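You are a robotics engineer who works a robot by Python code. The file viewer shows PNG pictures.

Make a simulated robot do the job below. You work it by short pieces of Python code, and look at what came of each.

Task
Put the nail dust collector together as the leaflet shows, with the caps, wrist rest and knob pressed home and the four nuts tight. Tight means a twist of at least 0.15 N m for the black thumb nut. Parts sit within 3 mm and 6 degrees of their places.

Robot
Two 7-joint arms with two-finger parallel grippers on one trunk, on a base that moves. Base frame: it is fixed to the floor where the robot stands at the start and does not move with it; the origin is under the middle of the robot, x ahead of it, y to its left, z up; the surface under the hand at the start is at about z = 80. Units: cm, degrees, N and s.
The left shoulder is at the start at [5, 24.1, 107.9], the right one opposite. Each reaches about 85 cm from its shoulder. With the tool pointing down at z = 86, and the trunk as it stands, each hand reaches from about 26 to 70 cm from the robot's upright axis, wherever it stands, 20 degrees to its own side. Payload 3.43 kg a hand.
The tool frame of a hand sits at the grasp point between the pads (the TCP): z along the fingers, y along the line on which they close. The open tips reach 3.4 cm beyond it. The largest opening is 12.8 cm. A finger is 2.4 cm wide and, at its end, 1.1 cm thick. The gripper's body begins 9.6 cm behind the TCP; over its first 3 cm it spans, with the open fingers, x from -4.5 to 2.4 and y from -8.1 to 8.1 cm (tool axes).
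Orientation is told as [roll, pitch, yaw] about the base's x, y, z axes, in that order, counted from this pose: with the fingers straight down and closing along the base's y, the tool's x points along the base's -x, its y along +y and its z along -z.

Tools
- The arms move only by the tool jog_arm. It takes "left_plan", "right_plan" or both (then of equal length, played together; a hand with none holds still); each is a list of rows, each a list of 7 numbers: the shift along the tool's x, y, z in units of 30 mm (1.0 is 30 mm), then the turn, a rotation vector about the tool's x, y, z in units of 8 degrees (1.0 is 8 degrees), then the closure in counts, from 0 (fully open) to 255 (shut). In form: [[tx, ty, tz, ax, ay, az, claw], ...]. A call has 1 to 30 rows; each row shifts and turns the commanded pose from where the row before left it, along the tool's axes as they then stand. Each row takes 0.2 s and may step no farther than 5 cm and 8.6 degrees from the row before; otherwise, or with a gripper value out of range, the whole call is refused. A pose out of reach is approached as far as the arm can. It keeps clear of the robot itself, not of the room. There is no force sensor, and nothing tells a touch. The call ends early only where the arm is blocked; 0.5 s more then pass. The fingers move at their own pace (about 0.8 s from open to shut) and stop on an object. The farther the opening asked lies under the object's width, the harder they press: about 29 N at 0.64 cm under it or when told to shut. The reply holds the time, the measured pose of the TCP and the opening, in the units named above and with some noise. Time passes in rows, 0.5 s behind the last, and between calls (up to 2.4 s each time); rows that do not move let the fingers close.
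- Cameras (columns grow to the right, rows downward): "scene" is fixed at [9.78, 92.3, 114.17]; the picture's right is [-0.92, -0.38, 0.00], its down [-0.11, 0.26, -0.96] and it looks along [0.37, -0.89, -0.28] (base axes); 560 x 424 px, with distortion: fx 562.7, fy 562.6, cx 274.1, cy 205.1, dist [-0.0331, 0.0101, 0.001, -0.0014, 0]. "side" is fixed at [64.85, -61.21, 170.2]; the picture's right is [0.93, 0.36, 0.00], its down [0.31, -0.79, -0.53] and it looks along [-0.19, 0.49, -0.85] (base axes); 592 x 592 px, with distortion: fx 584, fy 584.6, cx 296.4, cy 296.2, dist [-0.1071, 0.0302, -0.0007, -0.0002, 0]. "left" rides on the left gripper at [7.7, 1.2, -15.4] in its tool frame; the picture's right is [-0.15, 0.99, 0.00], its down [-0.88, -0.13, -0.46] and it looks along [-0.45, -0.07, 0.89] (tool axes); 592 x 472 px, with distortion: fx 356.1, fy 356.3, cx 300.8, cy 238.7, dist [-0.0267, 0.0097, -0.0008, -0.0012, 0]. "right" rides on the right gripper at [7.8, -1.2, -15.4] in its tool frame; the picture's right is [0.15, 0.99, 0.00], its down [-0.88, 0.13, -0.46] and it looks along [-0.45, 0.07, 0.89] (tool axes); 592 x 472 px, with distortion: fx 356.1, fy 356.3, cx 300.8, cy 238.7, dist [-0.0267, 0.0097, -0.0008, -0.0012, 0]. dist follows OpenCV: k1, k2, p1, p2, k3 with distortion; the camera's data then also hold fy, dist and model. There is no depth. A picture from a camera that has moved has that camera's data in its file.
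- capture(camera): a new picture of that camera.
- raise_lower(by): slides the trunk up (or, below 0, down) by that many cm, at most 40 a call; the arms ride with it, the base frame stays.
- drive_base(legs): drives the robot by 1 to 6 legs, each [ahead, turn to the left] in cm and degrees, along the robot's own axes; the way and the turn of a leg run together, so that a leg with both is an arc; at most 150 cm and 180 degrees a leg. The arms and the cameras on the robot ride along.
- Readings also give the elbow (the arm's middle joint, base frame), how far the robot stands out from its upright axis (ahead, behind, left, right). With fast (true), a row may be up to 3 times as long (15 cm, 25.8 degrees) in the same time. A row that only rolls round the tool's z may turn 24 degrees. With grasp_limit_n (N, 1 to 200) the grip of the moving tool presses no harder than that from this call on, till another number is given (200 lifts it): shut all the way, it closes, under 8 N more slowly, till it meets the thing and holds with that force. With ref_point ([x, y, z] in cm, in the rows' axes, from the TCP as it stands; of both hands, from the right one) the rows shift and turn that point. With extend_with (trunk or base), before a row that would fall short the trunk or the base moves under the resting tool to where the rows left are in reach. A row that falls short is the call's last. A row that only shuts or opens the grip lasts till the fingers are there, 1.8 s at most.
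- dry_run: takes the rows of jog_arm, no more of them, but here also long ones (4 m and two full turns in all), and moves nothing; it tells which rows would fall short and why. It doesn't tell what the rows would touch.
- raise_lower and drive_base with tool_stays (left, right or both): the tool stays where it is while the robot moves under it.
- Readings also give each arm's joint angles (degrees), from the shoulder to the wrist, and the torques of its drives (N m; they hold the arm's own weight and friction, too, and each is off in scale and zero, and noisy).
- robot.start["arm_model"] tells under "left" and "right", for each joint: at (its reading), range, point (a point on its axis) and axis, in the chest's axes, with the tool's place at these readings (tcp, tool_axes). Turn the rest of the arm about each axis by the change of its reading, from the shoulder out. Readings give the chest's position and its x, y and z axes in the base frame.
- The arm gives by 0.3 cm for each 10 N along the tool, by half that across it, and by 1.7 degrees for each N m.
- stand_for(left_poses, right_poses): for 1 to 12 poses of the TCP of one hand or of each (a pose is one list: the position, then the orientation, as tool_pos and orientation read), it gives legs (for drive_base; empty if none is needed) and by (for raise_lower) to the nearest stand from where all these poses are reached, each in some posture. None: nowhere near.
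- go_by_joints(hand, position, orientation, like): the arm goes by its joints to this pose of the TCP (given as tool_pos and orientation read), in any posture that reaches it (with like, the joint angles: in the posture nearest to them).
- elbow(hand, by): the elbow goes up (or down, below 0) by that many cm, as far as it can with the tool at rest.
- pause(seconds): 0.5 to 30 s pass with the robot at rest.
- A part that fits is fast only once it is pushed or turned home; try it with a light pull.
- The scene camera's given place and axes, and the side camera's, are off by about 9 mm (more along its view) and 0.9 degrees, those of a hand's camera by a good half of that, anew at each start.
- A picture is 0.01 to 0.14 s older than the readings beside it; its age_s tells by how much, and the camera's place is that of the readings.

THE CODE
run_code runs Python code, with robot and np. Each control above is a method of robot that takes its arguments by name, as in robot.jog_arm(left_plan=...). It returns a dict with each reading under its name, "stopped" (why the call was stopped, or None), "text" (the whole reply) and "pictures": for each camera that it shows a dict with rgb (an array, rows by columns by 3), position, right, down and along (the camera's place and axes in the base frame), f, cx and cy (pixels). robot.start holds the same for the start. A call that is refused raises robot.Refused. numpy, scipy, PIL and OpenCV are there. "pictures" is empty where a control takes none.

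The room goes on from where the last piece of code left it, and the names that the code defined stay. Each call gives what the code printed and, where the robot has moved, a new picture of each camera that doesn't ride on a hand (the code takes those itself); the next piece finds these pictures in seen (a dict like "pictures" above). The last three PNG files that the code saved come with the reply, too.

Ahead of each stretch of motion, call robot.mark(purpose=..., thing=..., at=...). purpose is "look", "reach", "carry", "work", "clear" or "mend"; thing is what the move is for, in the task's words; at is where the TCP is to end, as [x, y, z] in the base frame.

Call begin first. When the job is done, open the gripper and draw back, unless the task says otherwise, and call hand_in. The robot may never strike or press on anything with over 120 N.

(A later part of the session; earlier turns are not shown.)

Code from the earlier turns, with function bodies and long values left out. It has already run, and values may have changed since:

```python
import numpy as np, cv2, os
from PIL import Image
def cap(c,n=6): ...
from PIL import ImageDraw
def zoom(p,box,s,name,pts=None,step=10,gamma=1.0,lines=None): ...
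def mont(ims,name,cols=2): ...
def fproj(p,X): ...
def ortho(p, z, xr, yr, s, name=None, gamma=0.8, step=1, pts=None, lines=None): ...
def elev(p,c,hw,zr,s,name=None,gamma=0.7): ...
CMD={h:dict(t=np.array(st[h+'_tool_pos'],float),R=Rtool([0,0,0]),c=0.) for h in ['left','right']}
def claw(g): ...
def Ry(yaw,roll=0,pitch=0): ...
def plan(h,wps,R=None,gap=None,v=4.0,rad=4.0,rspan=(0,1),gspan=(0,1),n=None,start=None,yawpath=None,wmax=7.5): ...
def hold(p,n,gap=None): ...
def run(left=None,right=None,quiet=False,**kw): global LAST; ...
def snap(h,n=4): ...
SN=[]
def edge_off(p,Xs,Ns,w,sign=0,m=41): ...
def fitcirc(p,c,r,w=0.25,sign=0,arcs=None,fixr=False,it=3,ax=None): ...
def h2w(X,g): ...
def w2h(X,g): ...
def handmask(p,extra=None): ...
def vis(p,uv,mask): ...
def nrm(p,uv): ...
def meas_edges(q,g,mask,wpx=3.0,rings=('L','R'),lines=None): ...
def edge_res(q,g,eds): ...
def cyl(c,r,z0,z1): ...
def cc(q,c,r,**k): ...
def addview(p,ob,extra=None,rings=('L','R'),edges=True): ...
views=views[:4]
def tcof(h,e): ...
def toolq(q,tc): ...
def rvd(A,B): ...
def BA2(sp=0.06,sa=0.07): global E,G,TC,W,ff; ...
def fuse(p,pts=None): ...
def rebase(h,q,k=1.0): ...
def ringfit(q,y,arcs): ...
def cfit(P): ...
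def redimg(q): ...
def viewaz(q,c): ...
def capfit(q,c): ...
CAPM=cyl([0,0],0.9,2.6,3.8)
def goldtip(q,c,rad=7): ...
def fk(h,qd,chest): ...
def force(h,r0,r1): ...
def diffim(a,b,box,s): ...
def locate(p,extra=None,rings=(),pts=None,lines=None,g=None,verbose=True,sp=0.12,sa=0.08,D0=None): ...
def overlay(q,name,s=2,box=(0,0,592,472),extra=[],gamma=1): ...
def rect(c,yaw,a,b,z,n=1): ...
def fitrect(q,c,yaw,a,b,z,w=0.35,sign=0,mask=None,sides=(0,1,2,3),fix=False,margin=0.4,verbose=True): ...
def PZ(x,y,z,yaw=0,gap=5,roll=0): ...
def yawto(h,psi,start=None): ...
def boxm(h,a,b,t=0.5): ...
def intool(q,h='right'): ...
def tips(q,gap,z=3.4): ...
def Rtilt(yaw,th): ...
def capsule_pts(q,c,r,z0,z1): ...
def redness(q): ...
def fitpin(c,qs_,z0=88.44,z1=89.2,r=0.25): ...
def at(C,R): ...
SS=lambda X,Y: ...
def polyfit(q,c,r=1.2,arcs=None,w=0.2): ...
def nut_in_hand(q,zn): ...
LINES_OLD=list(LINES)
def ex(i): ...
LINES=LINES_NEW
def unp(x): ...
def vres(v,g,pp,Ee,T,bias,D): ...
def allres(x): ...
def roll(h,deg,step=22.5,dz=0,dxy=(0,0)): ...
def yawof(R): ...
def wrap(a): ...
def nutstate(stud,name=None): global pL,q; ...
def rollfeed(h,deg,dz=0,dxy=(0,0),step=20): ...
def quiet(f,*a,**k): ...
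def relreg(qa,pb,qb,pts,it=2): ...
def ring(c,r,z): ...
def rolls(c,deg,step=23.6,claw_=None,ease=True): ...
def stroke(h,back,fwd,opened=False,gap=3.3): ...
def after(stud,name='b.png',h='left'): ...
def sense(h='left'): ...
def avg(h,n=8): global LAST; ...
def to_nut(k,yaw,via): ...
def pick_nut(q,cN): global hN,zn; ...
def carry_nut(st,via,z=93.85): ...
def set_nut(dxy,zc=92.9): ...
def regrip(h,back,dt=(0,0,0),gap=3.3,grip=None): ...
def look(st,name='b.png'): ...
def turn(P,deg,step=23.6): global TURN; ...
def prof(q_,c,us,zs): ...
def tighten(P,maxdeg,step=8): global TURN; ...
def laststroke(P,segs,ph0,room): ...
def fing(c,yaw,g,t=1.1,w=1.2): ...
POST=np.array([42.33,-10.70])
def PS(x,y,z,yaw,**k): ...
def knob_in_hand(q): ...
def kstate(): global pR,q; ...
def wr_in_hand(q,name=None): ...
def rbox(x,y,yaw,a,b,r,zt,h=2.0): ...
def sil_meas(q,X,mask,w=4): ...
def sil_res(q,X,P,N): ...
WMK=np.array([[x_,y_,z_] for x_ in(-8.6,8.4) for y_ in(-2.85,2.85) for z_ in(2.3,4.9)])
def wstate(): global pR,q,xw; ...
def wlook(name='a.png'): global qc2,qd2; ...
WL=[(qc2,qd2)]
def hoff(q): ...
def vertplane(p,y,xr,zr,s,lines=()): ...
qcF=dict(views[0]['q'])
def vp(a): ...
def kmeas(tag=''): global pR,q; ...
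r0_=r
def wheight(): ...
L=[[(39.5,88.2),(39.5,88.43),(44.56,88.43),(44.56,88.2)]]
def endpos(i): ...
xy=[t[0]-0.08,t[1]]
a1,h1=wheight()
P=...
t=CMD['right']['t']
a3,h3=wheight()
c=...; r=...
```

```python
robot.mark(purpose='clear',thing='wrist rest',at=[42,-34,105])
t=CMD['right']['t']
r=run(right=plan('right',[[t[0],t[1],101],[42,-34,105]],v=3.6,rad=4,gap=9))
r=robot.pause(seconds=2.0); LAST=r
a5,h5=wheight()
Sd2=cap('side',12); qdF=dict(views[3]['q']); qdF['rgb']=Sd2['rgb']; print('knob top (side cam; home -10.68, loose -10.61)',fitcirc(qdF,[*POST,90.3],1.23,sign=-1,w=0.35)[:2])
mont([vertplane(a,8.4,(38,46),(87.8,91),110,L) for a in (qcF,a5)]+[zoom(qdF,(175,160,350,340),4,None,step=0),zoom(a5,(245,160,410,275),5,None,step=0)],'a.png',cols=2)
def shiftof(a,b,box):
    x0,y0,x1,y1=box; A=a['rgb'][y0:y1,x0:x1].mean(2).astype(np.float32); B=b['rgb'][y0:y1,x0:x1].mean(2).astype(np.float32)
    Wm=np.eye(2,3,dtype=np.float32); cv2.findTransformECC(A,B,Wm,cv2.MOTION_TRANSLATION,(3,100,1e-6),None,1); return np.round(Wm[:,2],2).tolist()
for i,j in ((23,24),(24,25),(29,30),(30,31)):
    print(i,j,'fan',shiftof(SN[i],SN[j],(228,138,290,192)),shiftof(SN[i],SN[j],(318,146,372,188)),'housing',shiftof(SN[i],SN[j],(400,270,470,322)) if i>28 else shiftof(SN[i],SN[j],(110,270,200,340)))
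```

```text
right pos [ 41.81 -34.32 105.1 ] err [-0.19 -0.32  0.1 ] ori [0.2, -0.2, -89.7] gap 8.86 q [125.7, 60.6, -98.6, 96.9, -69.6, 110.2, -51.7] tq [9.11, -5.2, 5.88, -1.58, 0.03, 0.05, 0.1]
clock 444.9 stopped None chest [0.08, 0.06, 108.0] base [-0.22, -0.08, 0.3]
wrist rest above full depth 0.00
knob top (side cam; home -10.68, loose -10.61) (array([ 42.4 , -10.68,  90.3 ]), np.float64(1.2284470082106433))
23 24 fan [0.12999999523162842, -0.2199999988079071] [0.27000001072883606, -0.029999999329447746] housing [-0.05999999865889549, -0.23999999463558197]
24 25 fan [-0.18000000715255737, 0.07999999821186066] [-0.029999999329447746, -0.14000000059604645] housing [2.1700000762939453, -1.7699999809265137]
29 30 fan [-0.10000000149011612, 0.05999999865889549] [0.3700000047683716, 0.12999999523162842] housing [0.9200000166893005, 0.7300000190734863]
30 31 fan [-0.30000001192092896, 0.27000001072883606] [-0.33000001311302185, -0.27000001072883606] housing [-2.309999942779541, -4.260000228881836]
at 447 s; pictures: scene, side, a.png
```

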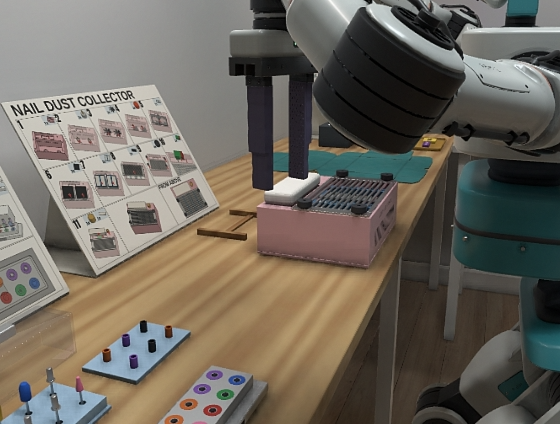

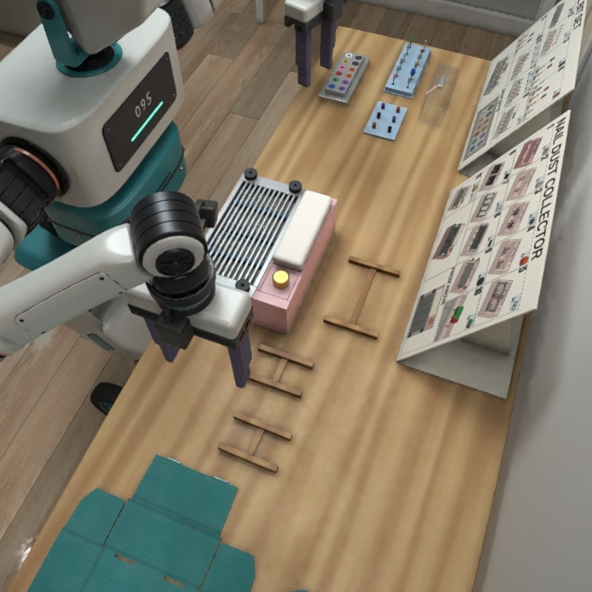

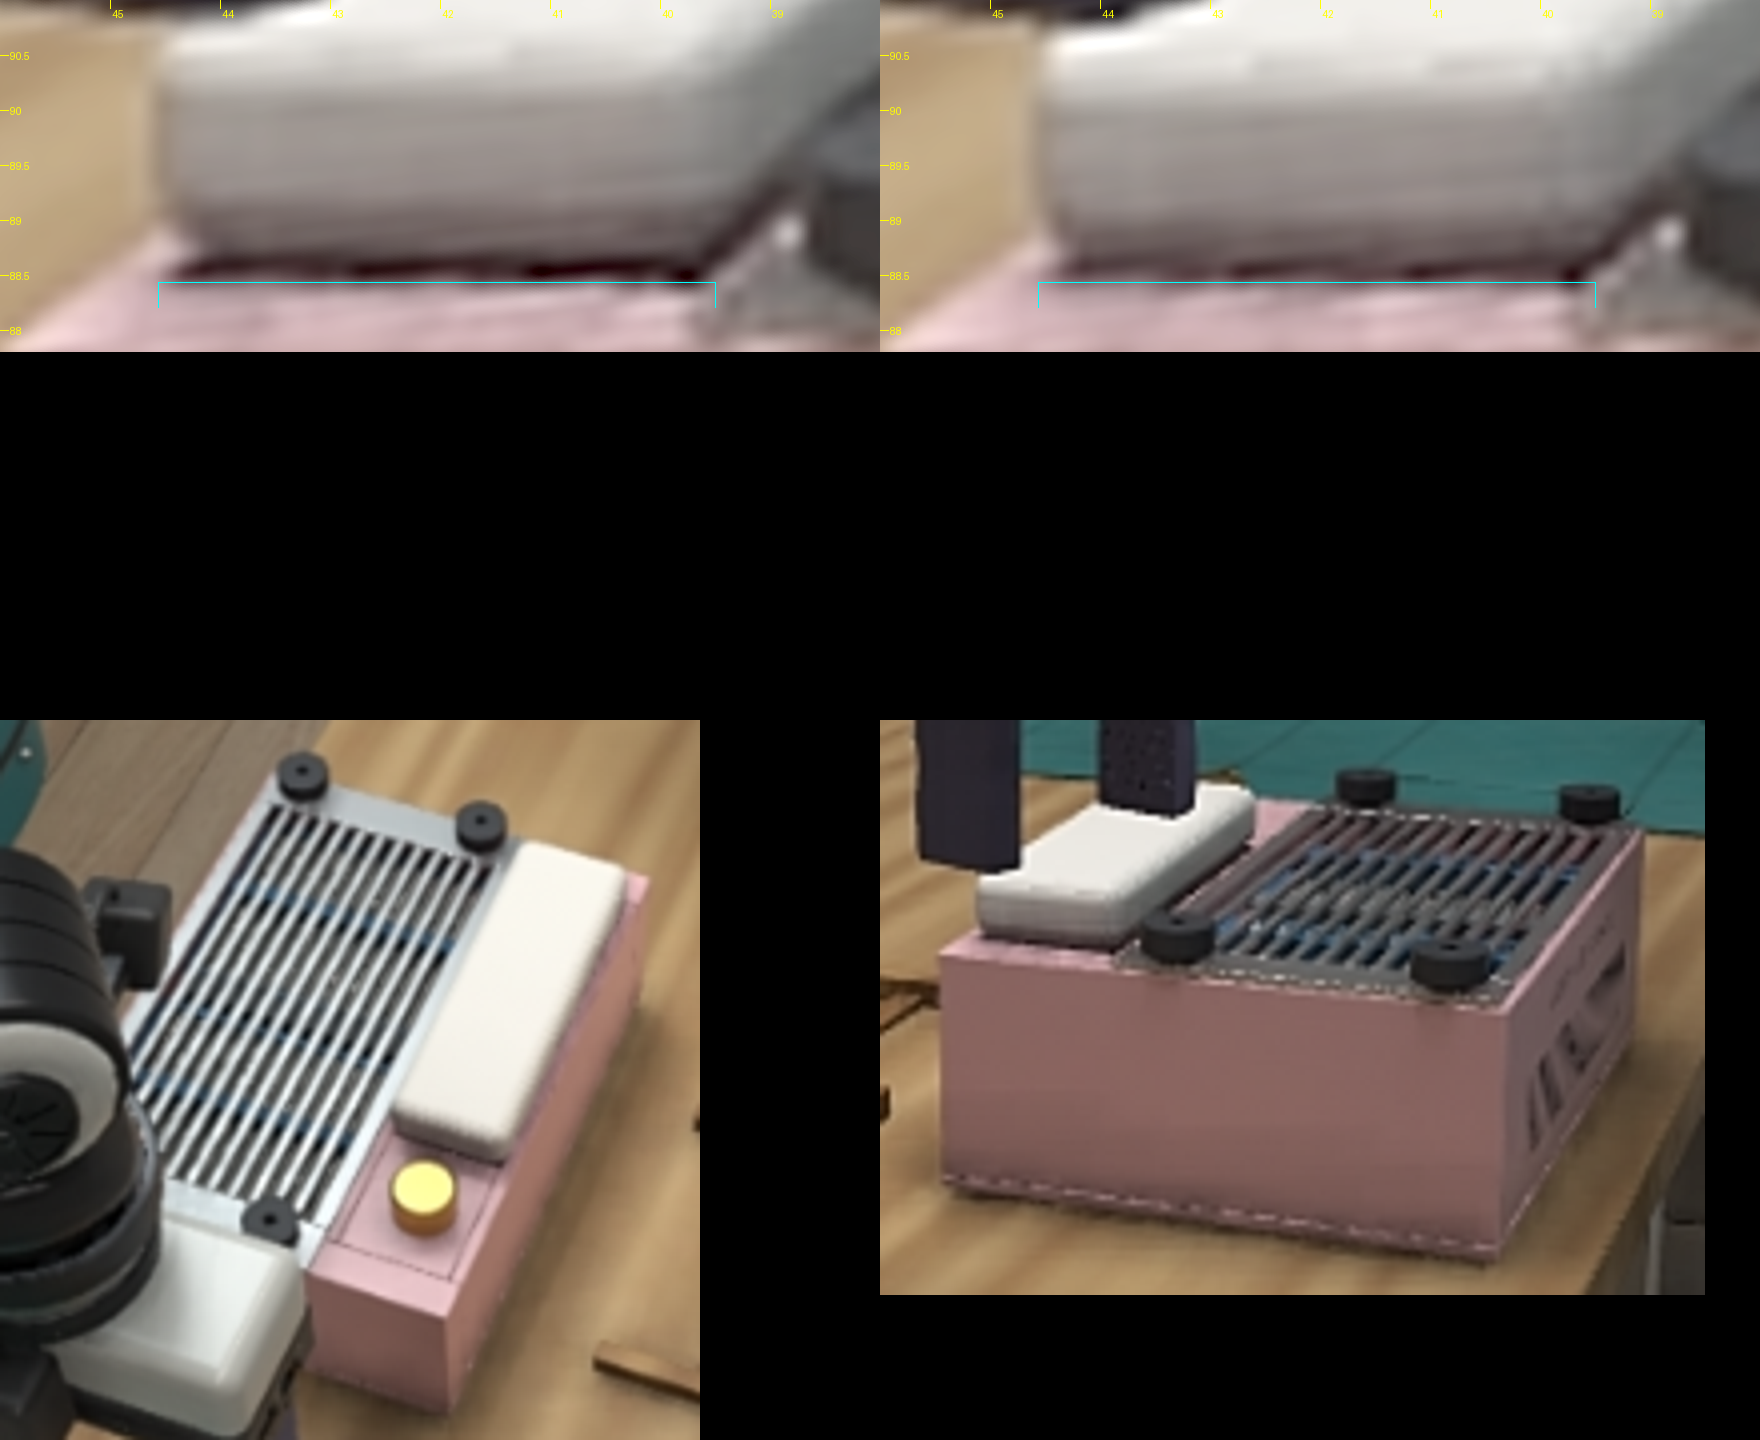

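```python
def plain(q_,z,c,hw=4.6,s=40):
    n=int(2*hw*s); xs_=c[0]+hw-(np.arange(n)+.5)/s; ys_=c[1]+hw-(np.arange(n)+.5)/s
    XX,YY=np.meshgrid(xs_,ys_,indexing='ij'); uv=fproj(q_,np.c_[XX.ravel(),YY.ravel(),np.full(XX.size,z)]).reshape(n,n,2).astype(np.float32)
    a=cv2.remap(q_['rgb'].astype(np.float32),uv[...,0],uv[...,1],cv2.INTER_CUBIC); m=cv2.remap(handmask(q_).astype(np.float32),uv[...,0],uv[...,1],cv2.INTER_LINEAR)
    return a,m>0.1,XX,YY
_L=LINES; LINES=LINES_OLD
QC={i:quiet(locate,SN[i],extra=CAPM,lines=None) for i in (23,24,25,28,29,30,31,34,35,36)}
LINES=_L
print({i:(len(q_['eds']),q_['tt'].round(2).tolist()) for i,q_ in QC.items()})
def capx(q_,c):
    c0=np.array([*c,85.22]); 
    t=fitcirc(redimg(q_),c0,0.805,sign=-1,arcs=[(-45,45)],w=0.25,fixr=True)[0]
    b=fitcirc(redimg(q_),c0-[0,0,0.85],0.755,sign=-1,arcs=[(135,225)],w=0.25,fixr=True)[0]
    return t[0],b[0]
def fanx(qa,qb,c):
    A,ma,XX,YY=plain(qa,83.3,c); B,mb,_,_=plain(qb,83.3,c)
    f=lambda a:gaussian_filter((a[...,0]-a[...,1]).clip(0,12)/12+((a[...,0]-a[...,1])>0)*0,1.5)
    from scipy.ndimage import gaussian_filter
    fa,fb=[gaussian_filter(((a[...,0]/(a[...,1]+1))-1.0).clip(0.02,0.2),2).astype(np.float32) for a in (A,B)]
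    rr=np.hypot(XX-c[0],YY-c[1]); m=(~ma)&(~mb)&(rr>1.7)&(rr<3.9)&(XX<c[0]+0.3)
    Wm=np.eye(2,3,dtype=np.float32); cc,Wm=cv2.findTransformECC(fa,fb,Wm,cv2.MOTION_EUCLIDEAN,(3,200,1e-6),m.astype(np.uint8),1)
    n=fa.shape[0]; p=Wm@np.array([n/2,n/2,1]); return -(p[1]-n/2)/40,cc,np.degrees(np.arctan2(Wm[1,0],Wm[0,0])),A,B
ims=[]
for name,c,i,js in (('cap 1',(32.6,-8.1),24,(28,30,34,35,36)),('cap 2',(32.66,2.97),30,(34,35,36))):
    t0,b0=capx(QC[i],c)
    for j in js:
        t1,b1=capx(QC[j],c); d,cc,ang,A,B=fanx(QC[i],QC[j],c)
        print(name,j,'cap dx top %.3f bottom %.3f fan dx %.3f (cc %.2f rot %.1f)'%(t1-t0,b1-b0,d,cc,ang),'-> rise %.2f %.2f'%((t1-t0-d)/0.42,(b1-b0-d)/0.37))
    ims+=[Image.fromarray((255*(x.clip(0,255)/255)**0.7).astype(np.uint8)) for x in (A,B)]
mont(ims,'a.png')
```

```text
{23: (4, [32.55, -8.1, 88.07]), 24: (4, [32.57, -8.13, 88.03]), 25: (5, [32.59, -8.15, 88.3]), 28: (7, [32.6, 2.97, 89.18]), 29: (5, [32.65, 2.98, 88.12]), 30: (5, [32.64, 2.94, 88.05]), 31: (6, [32.69, 2.97, 88.35]), 34: (6, [32.47, -2.49, 93.02]), 35: (9, [32.61, -2.58, 91.94]), 36: (8, [32.59, -2.57, 89.64])}
cap 1 28 cap dx top 0.116 bottom -0.003 fan dx -0.046 (cc 0.84 rot -2.0) -> rise 0.39 0.11
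cap 1 30 cap dx top 0.134 bottom 0.020 fan dx -0.036 (cc 0.82 rot -2.0) -> rise 0.40 0.15
cap 1 34 cap dx top 0.118 bottom 0.004 fan dx 0.181 (cc 0.41 rot 1.1) -> rise -0.15 -0.48
cap 1 35 cap dx top 0.103 bottom -0.008 fan dx 0.160 (cc 0.45 rot 1.0) -> rise -0.14 -0.45
cap 1 36 cap dx top 0.107 bottom 0.001 fan dx 0.079 (cc 0.73 rot -0.2) -> rise 0.07 -0.21
cap 2 34 cap dx top 0.099 bottom -0.014 fan dx 0.173 (cc 0.53 rot 1.3) -> rise -0.18 -0.51
cap 2 35 cap dx top 0.081 bottom -0.017 fan dx 0.160 (cc 0.54 rot 0.5) -> rise -0.19 -0.48
cap 2 36 cap dx top 0.080 bottom -0.020 fan dx 0.030 (cc 0.79 rot -2.5) -> rise 0.12 -0.14
at 447 s; pictures: a.png
```

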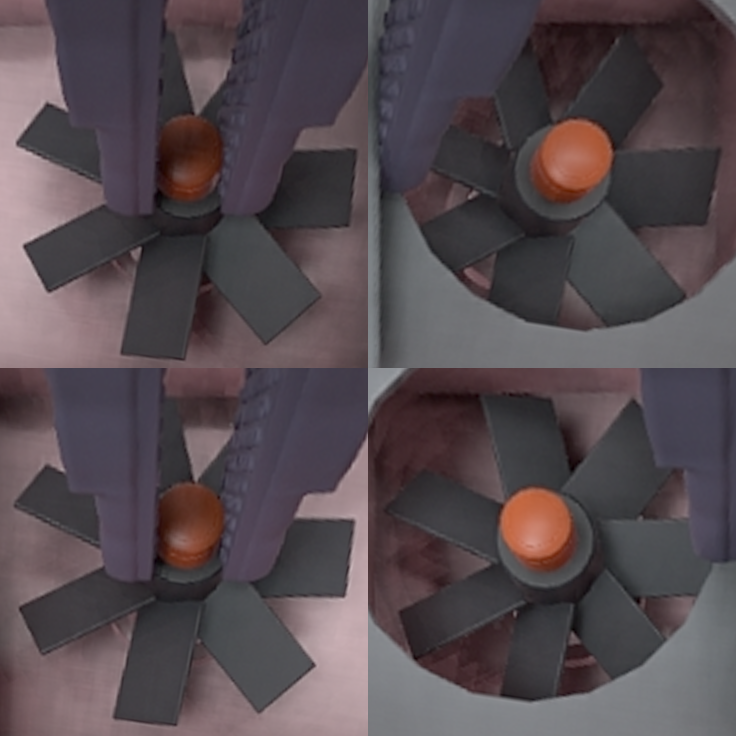

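```python
import matplotlib; matplotlib.use('Agg'); import matplotlib.pyplot as plt
ims=[]
for c,idx in (((32.6,-8.1),(23,24,25,28,30,36)),((32.66,2.97),(29,30,31,34,35,36))):
    for i in idx:
        im=elev(QC[i],c,1.7,(79.6,89.6),1,None) if False else None
        A,_,_,_=plain(QC[i],84.3,c,hw=1.75,s=100); im=Image.fromarray((255*(A.clip(0,255)/255)**0.55).astype(np.uint8)); ImageDraw.Draw(im).text((5,5),str(i),fill=(255,255,0)); ims.append(im)
mont(ims[:6],'a.png',cols=3); mont(ims[6:],'b.png',cols=3)
```

```text
Traceback (most recent call last):
  File "code176", line 1, in <module>
    import matplotlib; matplotlib.use('Agg'); import matplotlib.pyplot as plt
    ^^^^^^^^^^^^^^^^^
ModuleNotFoundError: No module named 'matplotlib'
at 447 s; pictures: none, as the robot has not moved
```

```python
ims=[]
for c,idx in (((32.6,-8.1),(23,24,25,28,30,36)),((32.66,2.97),(29,30,31,34,35,36))):
    for i in idx:
        A,_,_,_=plain(QC[i],84.3,c,hw=1.9,s=115); im=Image.fromarray((255*(A.clip(0,255)/255)**0.55).astype(np.uint8)); ImageDraw.Draw(im).text((5,5),str(i),fill=(255,255,0)); ims.append(im)
mont(ims[:6],'a.png',cols=3); mont(ims[6:],'b.png',cols=3)
```

```text
at 447 s; pictures: a.png, b.png
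```

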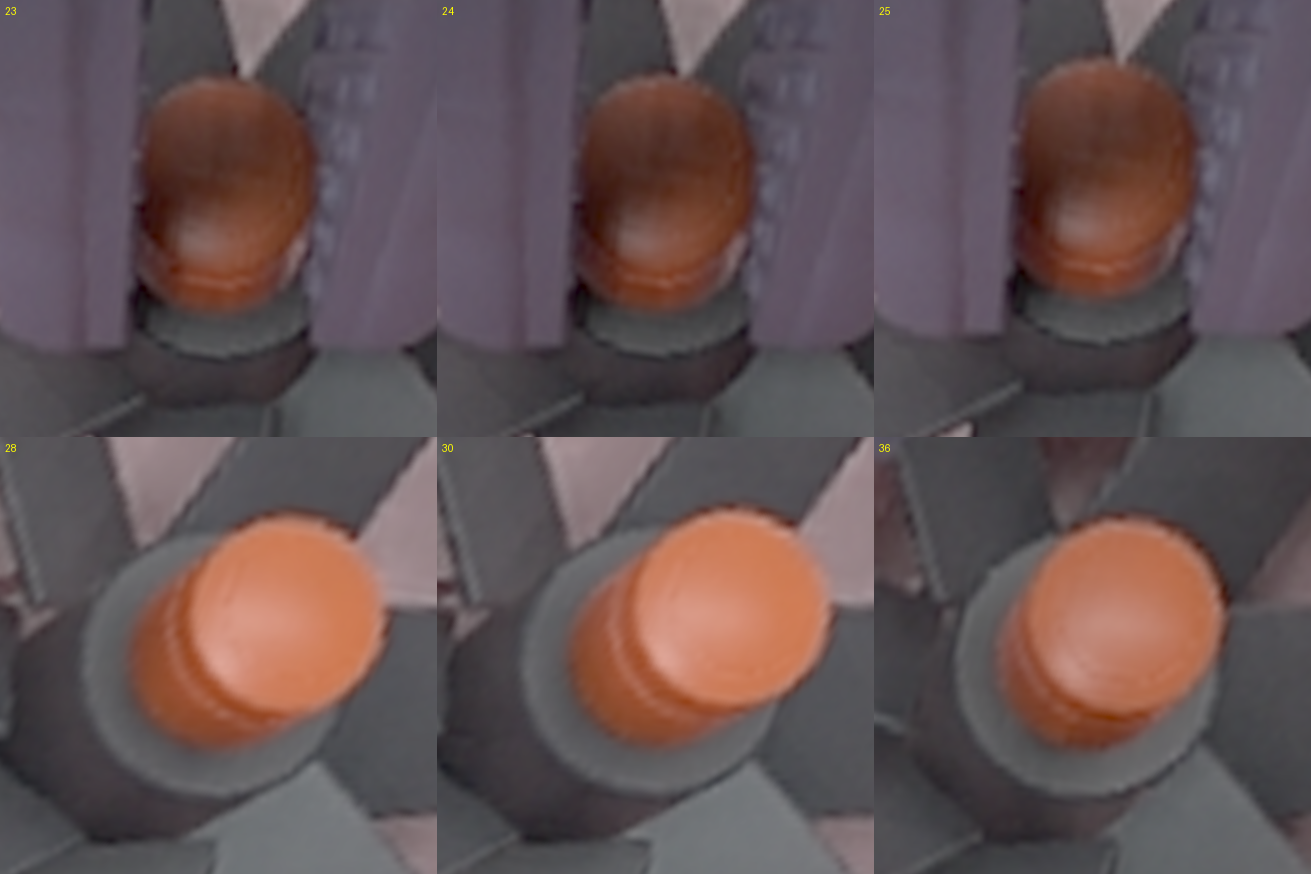

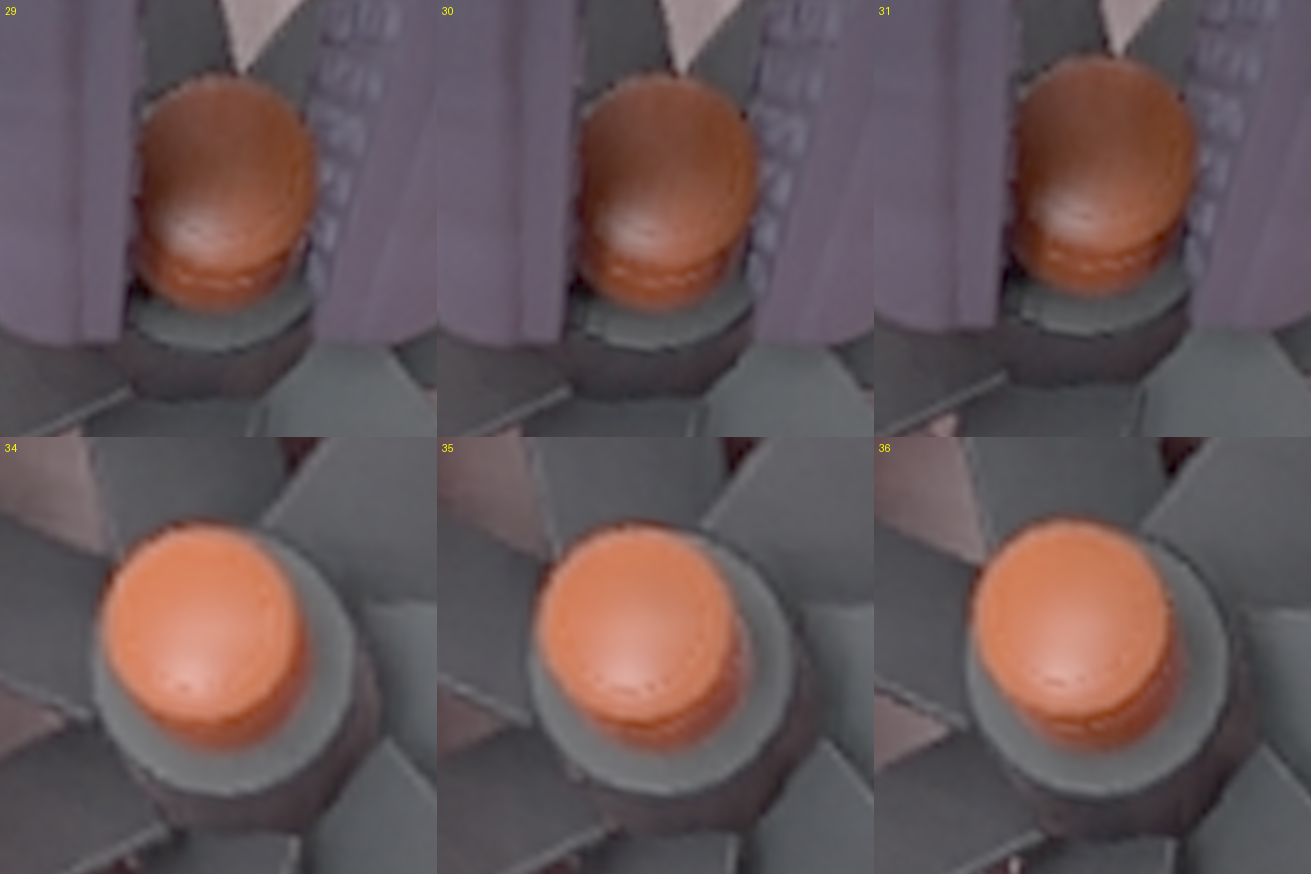

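```python
def chan(q_,f):
    o=dict(q_); a=f(q_['rgb'].astype(float)); o['rgb']=np.repeat(a[...,None],3,2); return o
def lum(a): return a@np.array([.3,.59,.11])
def blue(a): return a[...,2]
def chroma(a): return a[...,0]-a[...,2]
for name,c,idx in (('cap 1',(32.6,-8.1),(23,24,25,28,30,34,35,36)),('cap 2',(32.66,2.97),(29,30,31,34,35,36))):
    for i in idx:
        q_=QC[i]; z=84.3+(0.3 if i in(25,31) else 0); v=np.array(c)-q_['position'][:2]; tn=np.linalg.norm(v)/(q_['position'][2]-z); az=np.degrees(np.arctan2(v[1],v[0]))
        held=(name=='cap 1' and i<26) or (name=='cap 2' and i<32); hw=28 if held else 40
        a=np.radians(az+180+np.arange(-hw,hw+1,2.)); N=np.c_[np.cos(a),np.sin(a),0*a]; c0=np.array([*c,z])
        ch=fitcirc(chan(q_,lum),c0,1.145,sign=-1,arcs=[(az+180-45,az+180+45)] if held else [(az+180-100,az+180+100)],w=0.15,fixr=True)[0]
        oh=np.median(edge_off(chan(q_,lum),ch+1.145*N,N,0.12,sign=-1)[0])
        oc=np.median(edge_off(chan(q_,chroma),ch+0.77*N,N,0.2,sign=-1)[0])
        band=1.145+oh-0.77-oc
        print(name,i,'held' if held else 'free','tan %.2f'%tn,'band %.3f'%band,'hub',ch[:2].round(2).tolist(),'gap (r diff 0.375) %.2f'%((band-0.375)/tn))
```

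```text
cap 1 23 held tan 0.42 band 0.385 hub [32.56, -8.14] gap (r diff 0.375) 0.03
cap 1 24 held tan 0.42 band 0.385 hub [32.57, -8.16] gap (r diff 0.375) 0.02
cap 1 25 held tan 0.42 band 0.378 hub [32.58, -8.17] gap (r diff 0.375) 0.01
cap 1 28 free tan 0.72 band 0.448 hub [32.52, -8.06] gap (r diff 0.375) 0.10
cap 1 30 free tan 0.77 band 0.451 hub [32.54, -8.08] gap (r diff 0.375) 0.10
cap 1 34 free tan 0.43 band 0.416 hub [32.53, -8.03] gap (r diff 0.375) 0.09
cap 1 35 free tan 0.45 band 0.416 hub [32.53, -8.04] gap (r diff 0.375) 0.09
cap 1 36 free tan 0.50 band 0.422 hub [32.53, -8.05] gap (r diff 0.375) 0.09
cap 2 29 held tan 0.41 band 0.359 hub [32.66, 3.03] gap (r diff 0.375) -0.04
cap 2 30 held tan 0.42 band 0.360 hub [32.68, 3.0] gap (r diff 0.375) -0.03
cap 2 31 held tan 0.42 band 0.355 hub [32.7, 3.02] gap (r diff 0.375) -0.05
cap 2 34 free tan 0.38 band 0.386 hub [32.6, 2.94] gap (r diff 0.375) 0.03
cap 2 35 free tan 0.39 band 0.381 hub [32.6, 2.93] gap (r diff 0.375) 0.02
cap 2 36 free tan 0.44 band 0.385 hub [32.6, 2.93] gap (r diff 0.375) 0.02
at 447 s; pictures: none, as the robot has not moved
```

```python
from PIL import Image
for cam in ("side","scene"):
    r = robot.capture(camera=cam)
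    p = r["pictures"][cam]["rgb"]
    im = Image.fromarray(p)
    im = im.resize((im.width*2, im.height*2), Image.LANCZOS)
    im.save(f"final_{cam}.png")
print(r["text"][:1500])
```

```text
taken
at 447 s; pictures: final_side.png, final_scene.png
```

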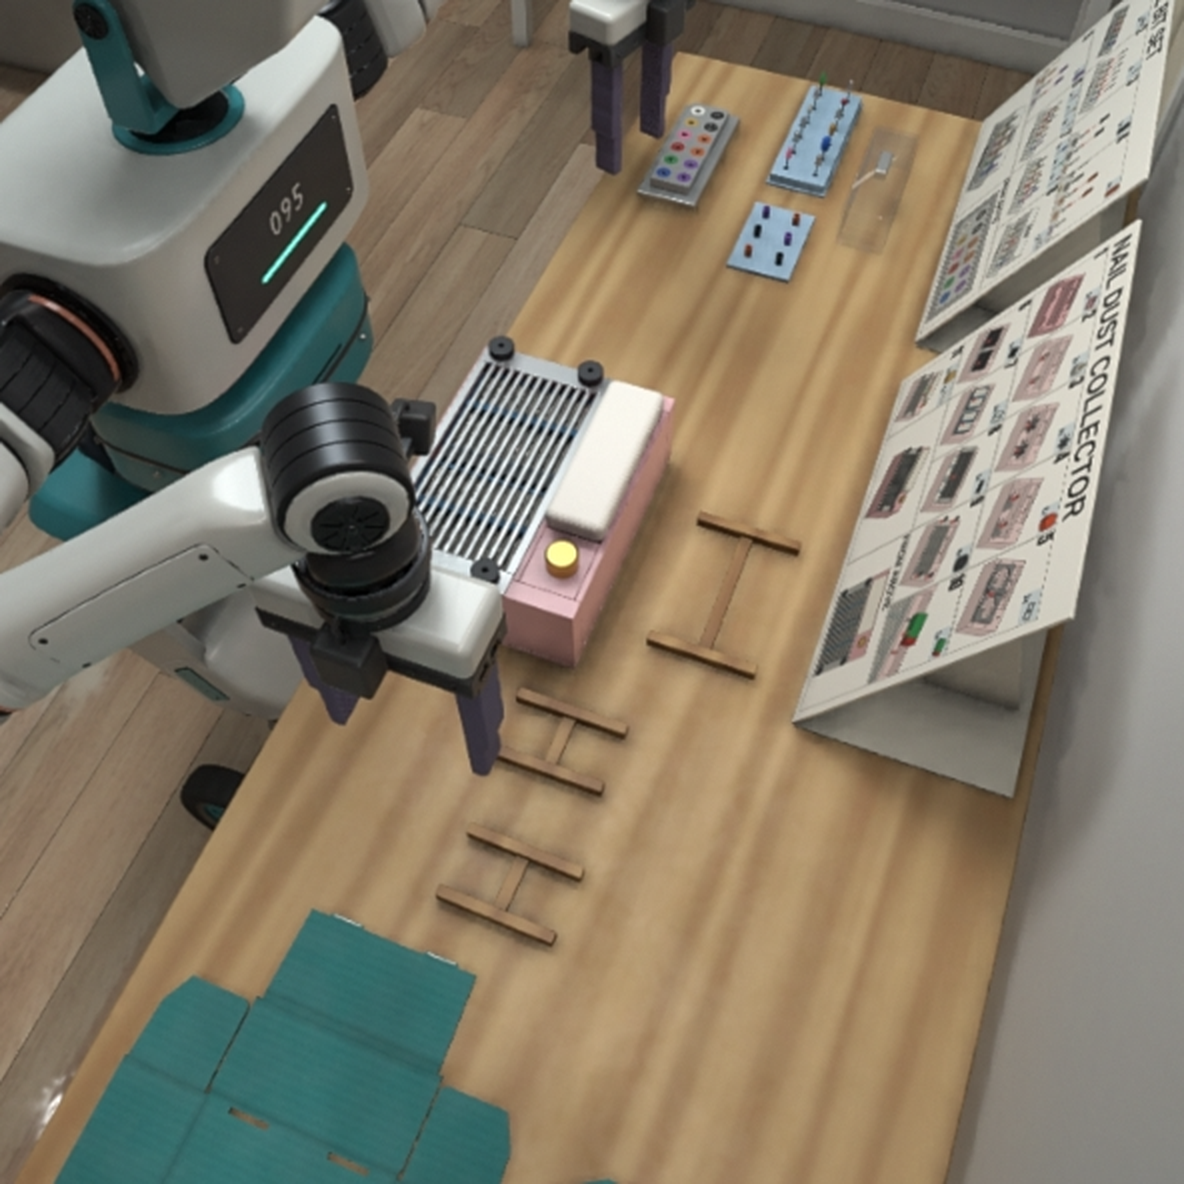

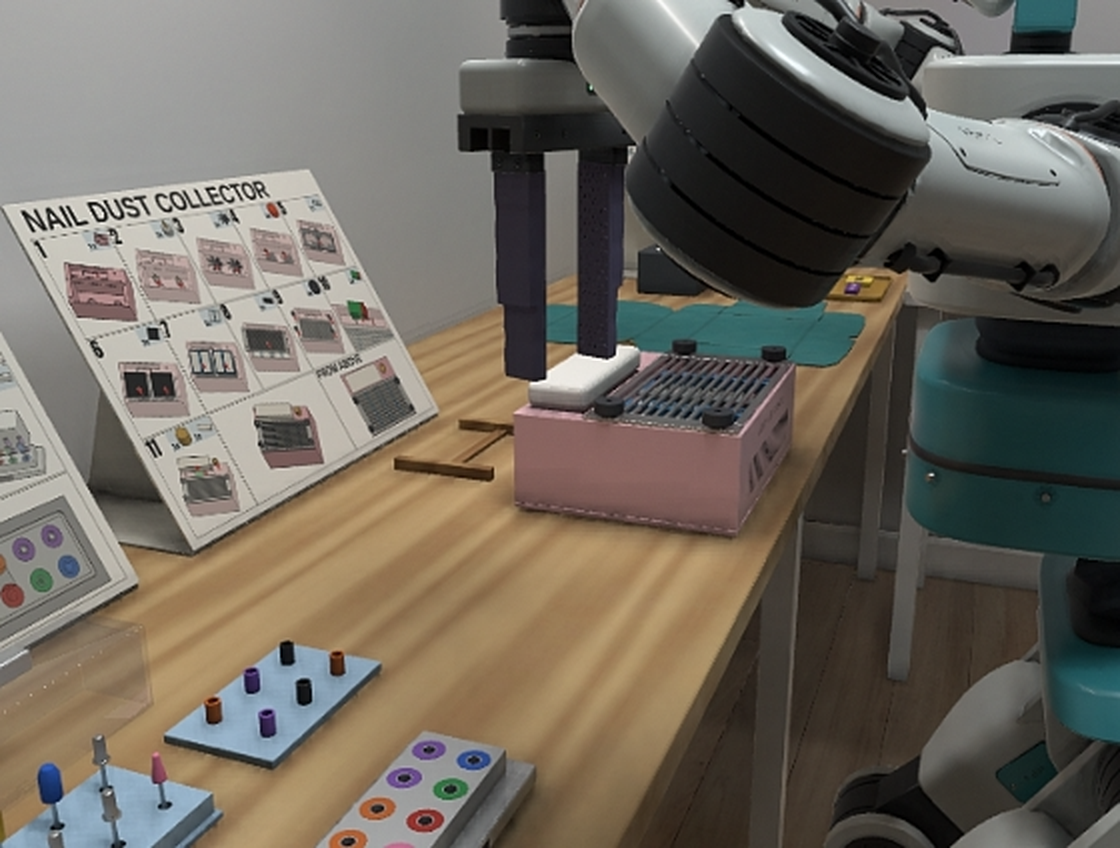

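Request:
hand_in()

```text
Handed in.
```

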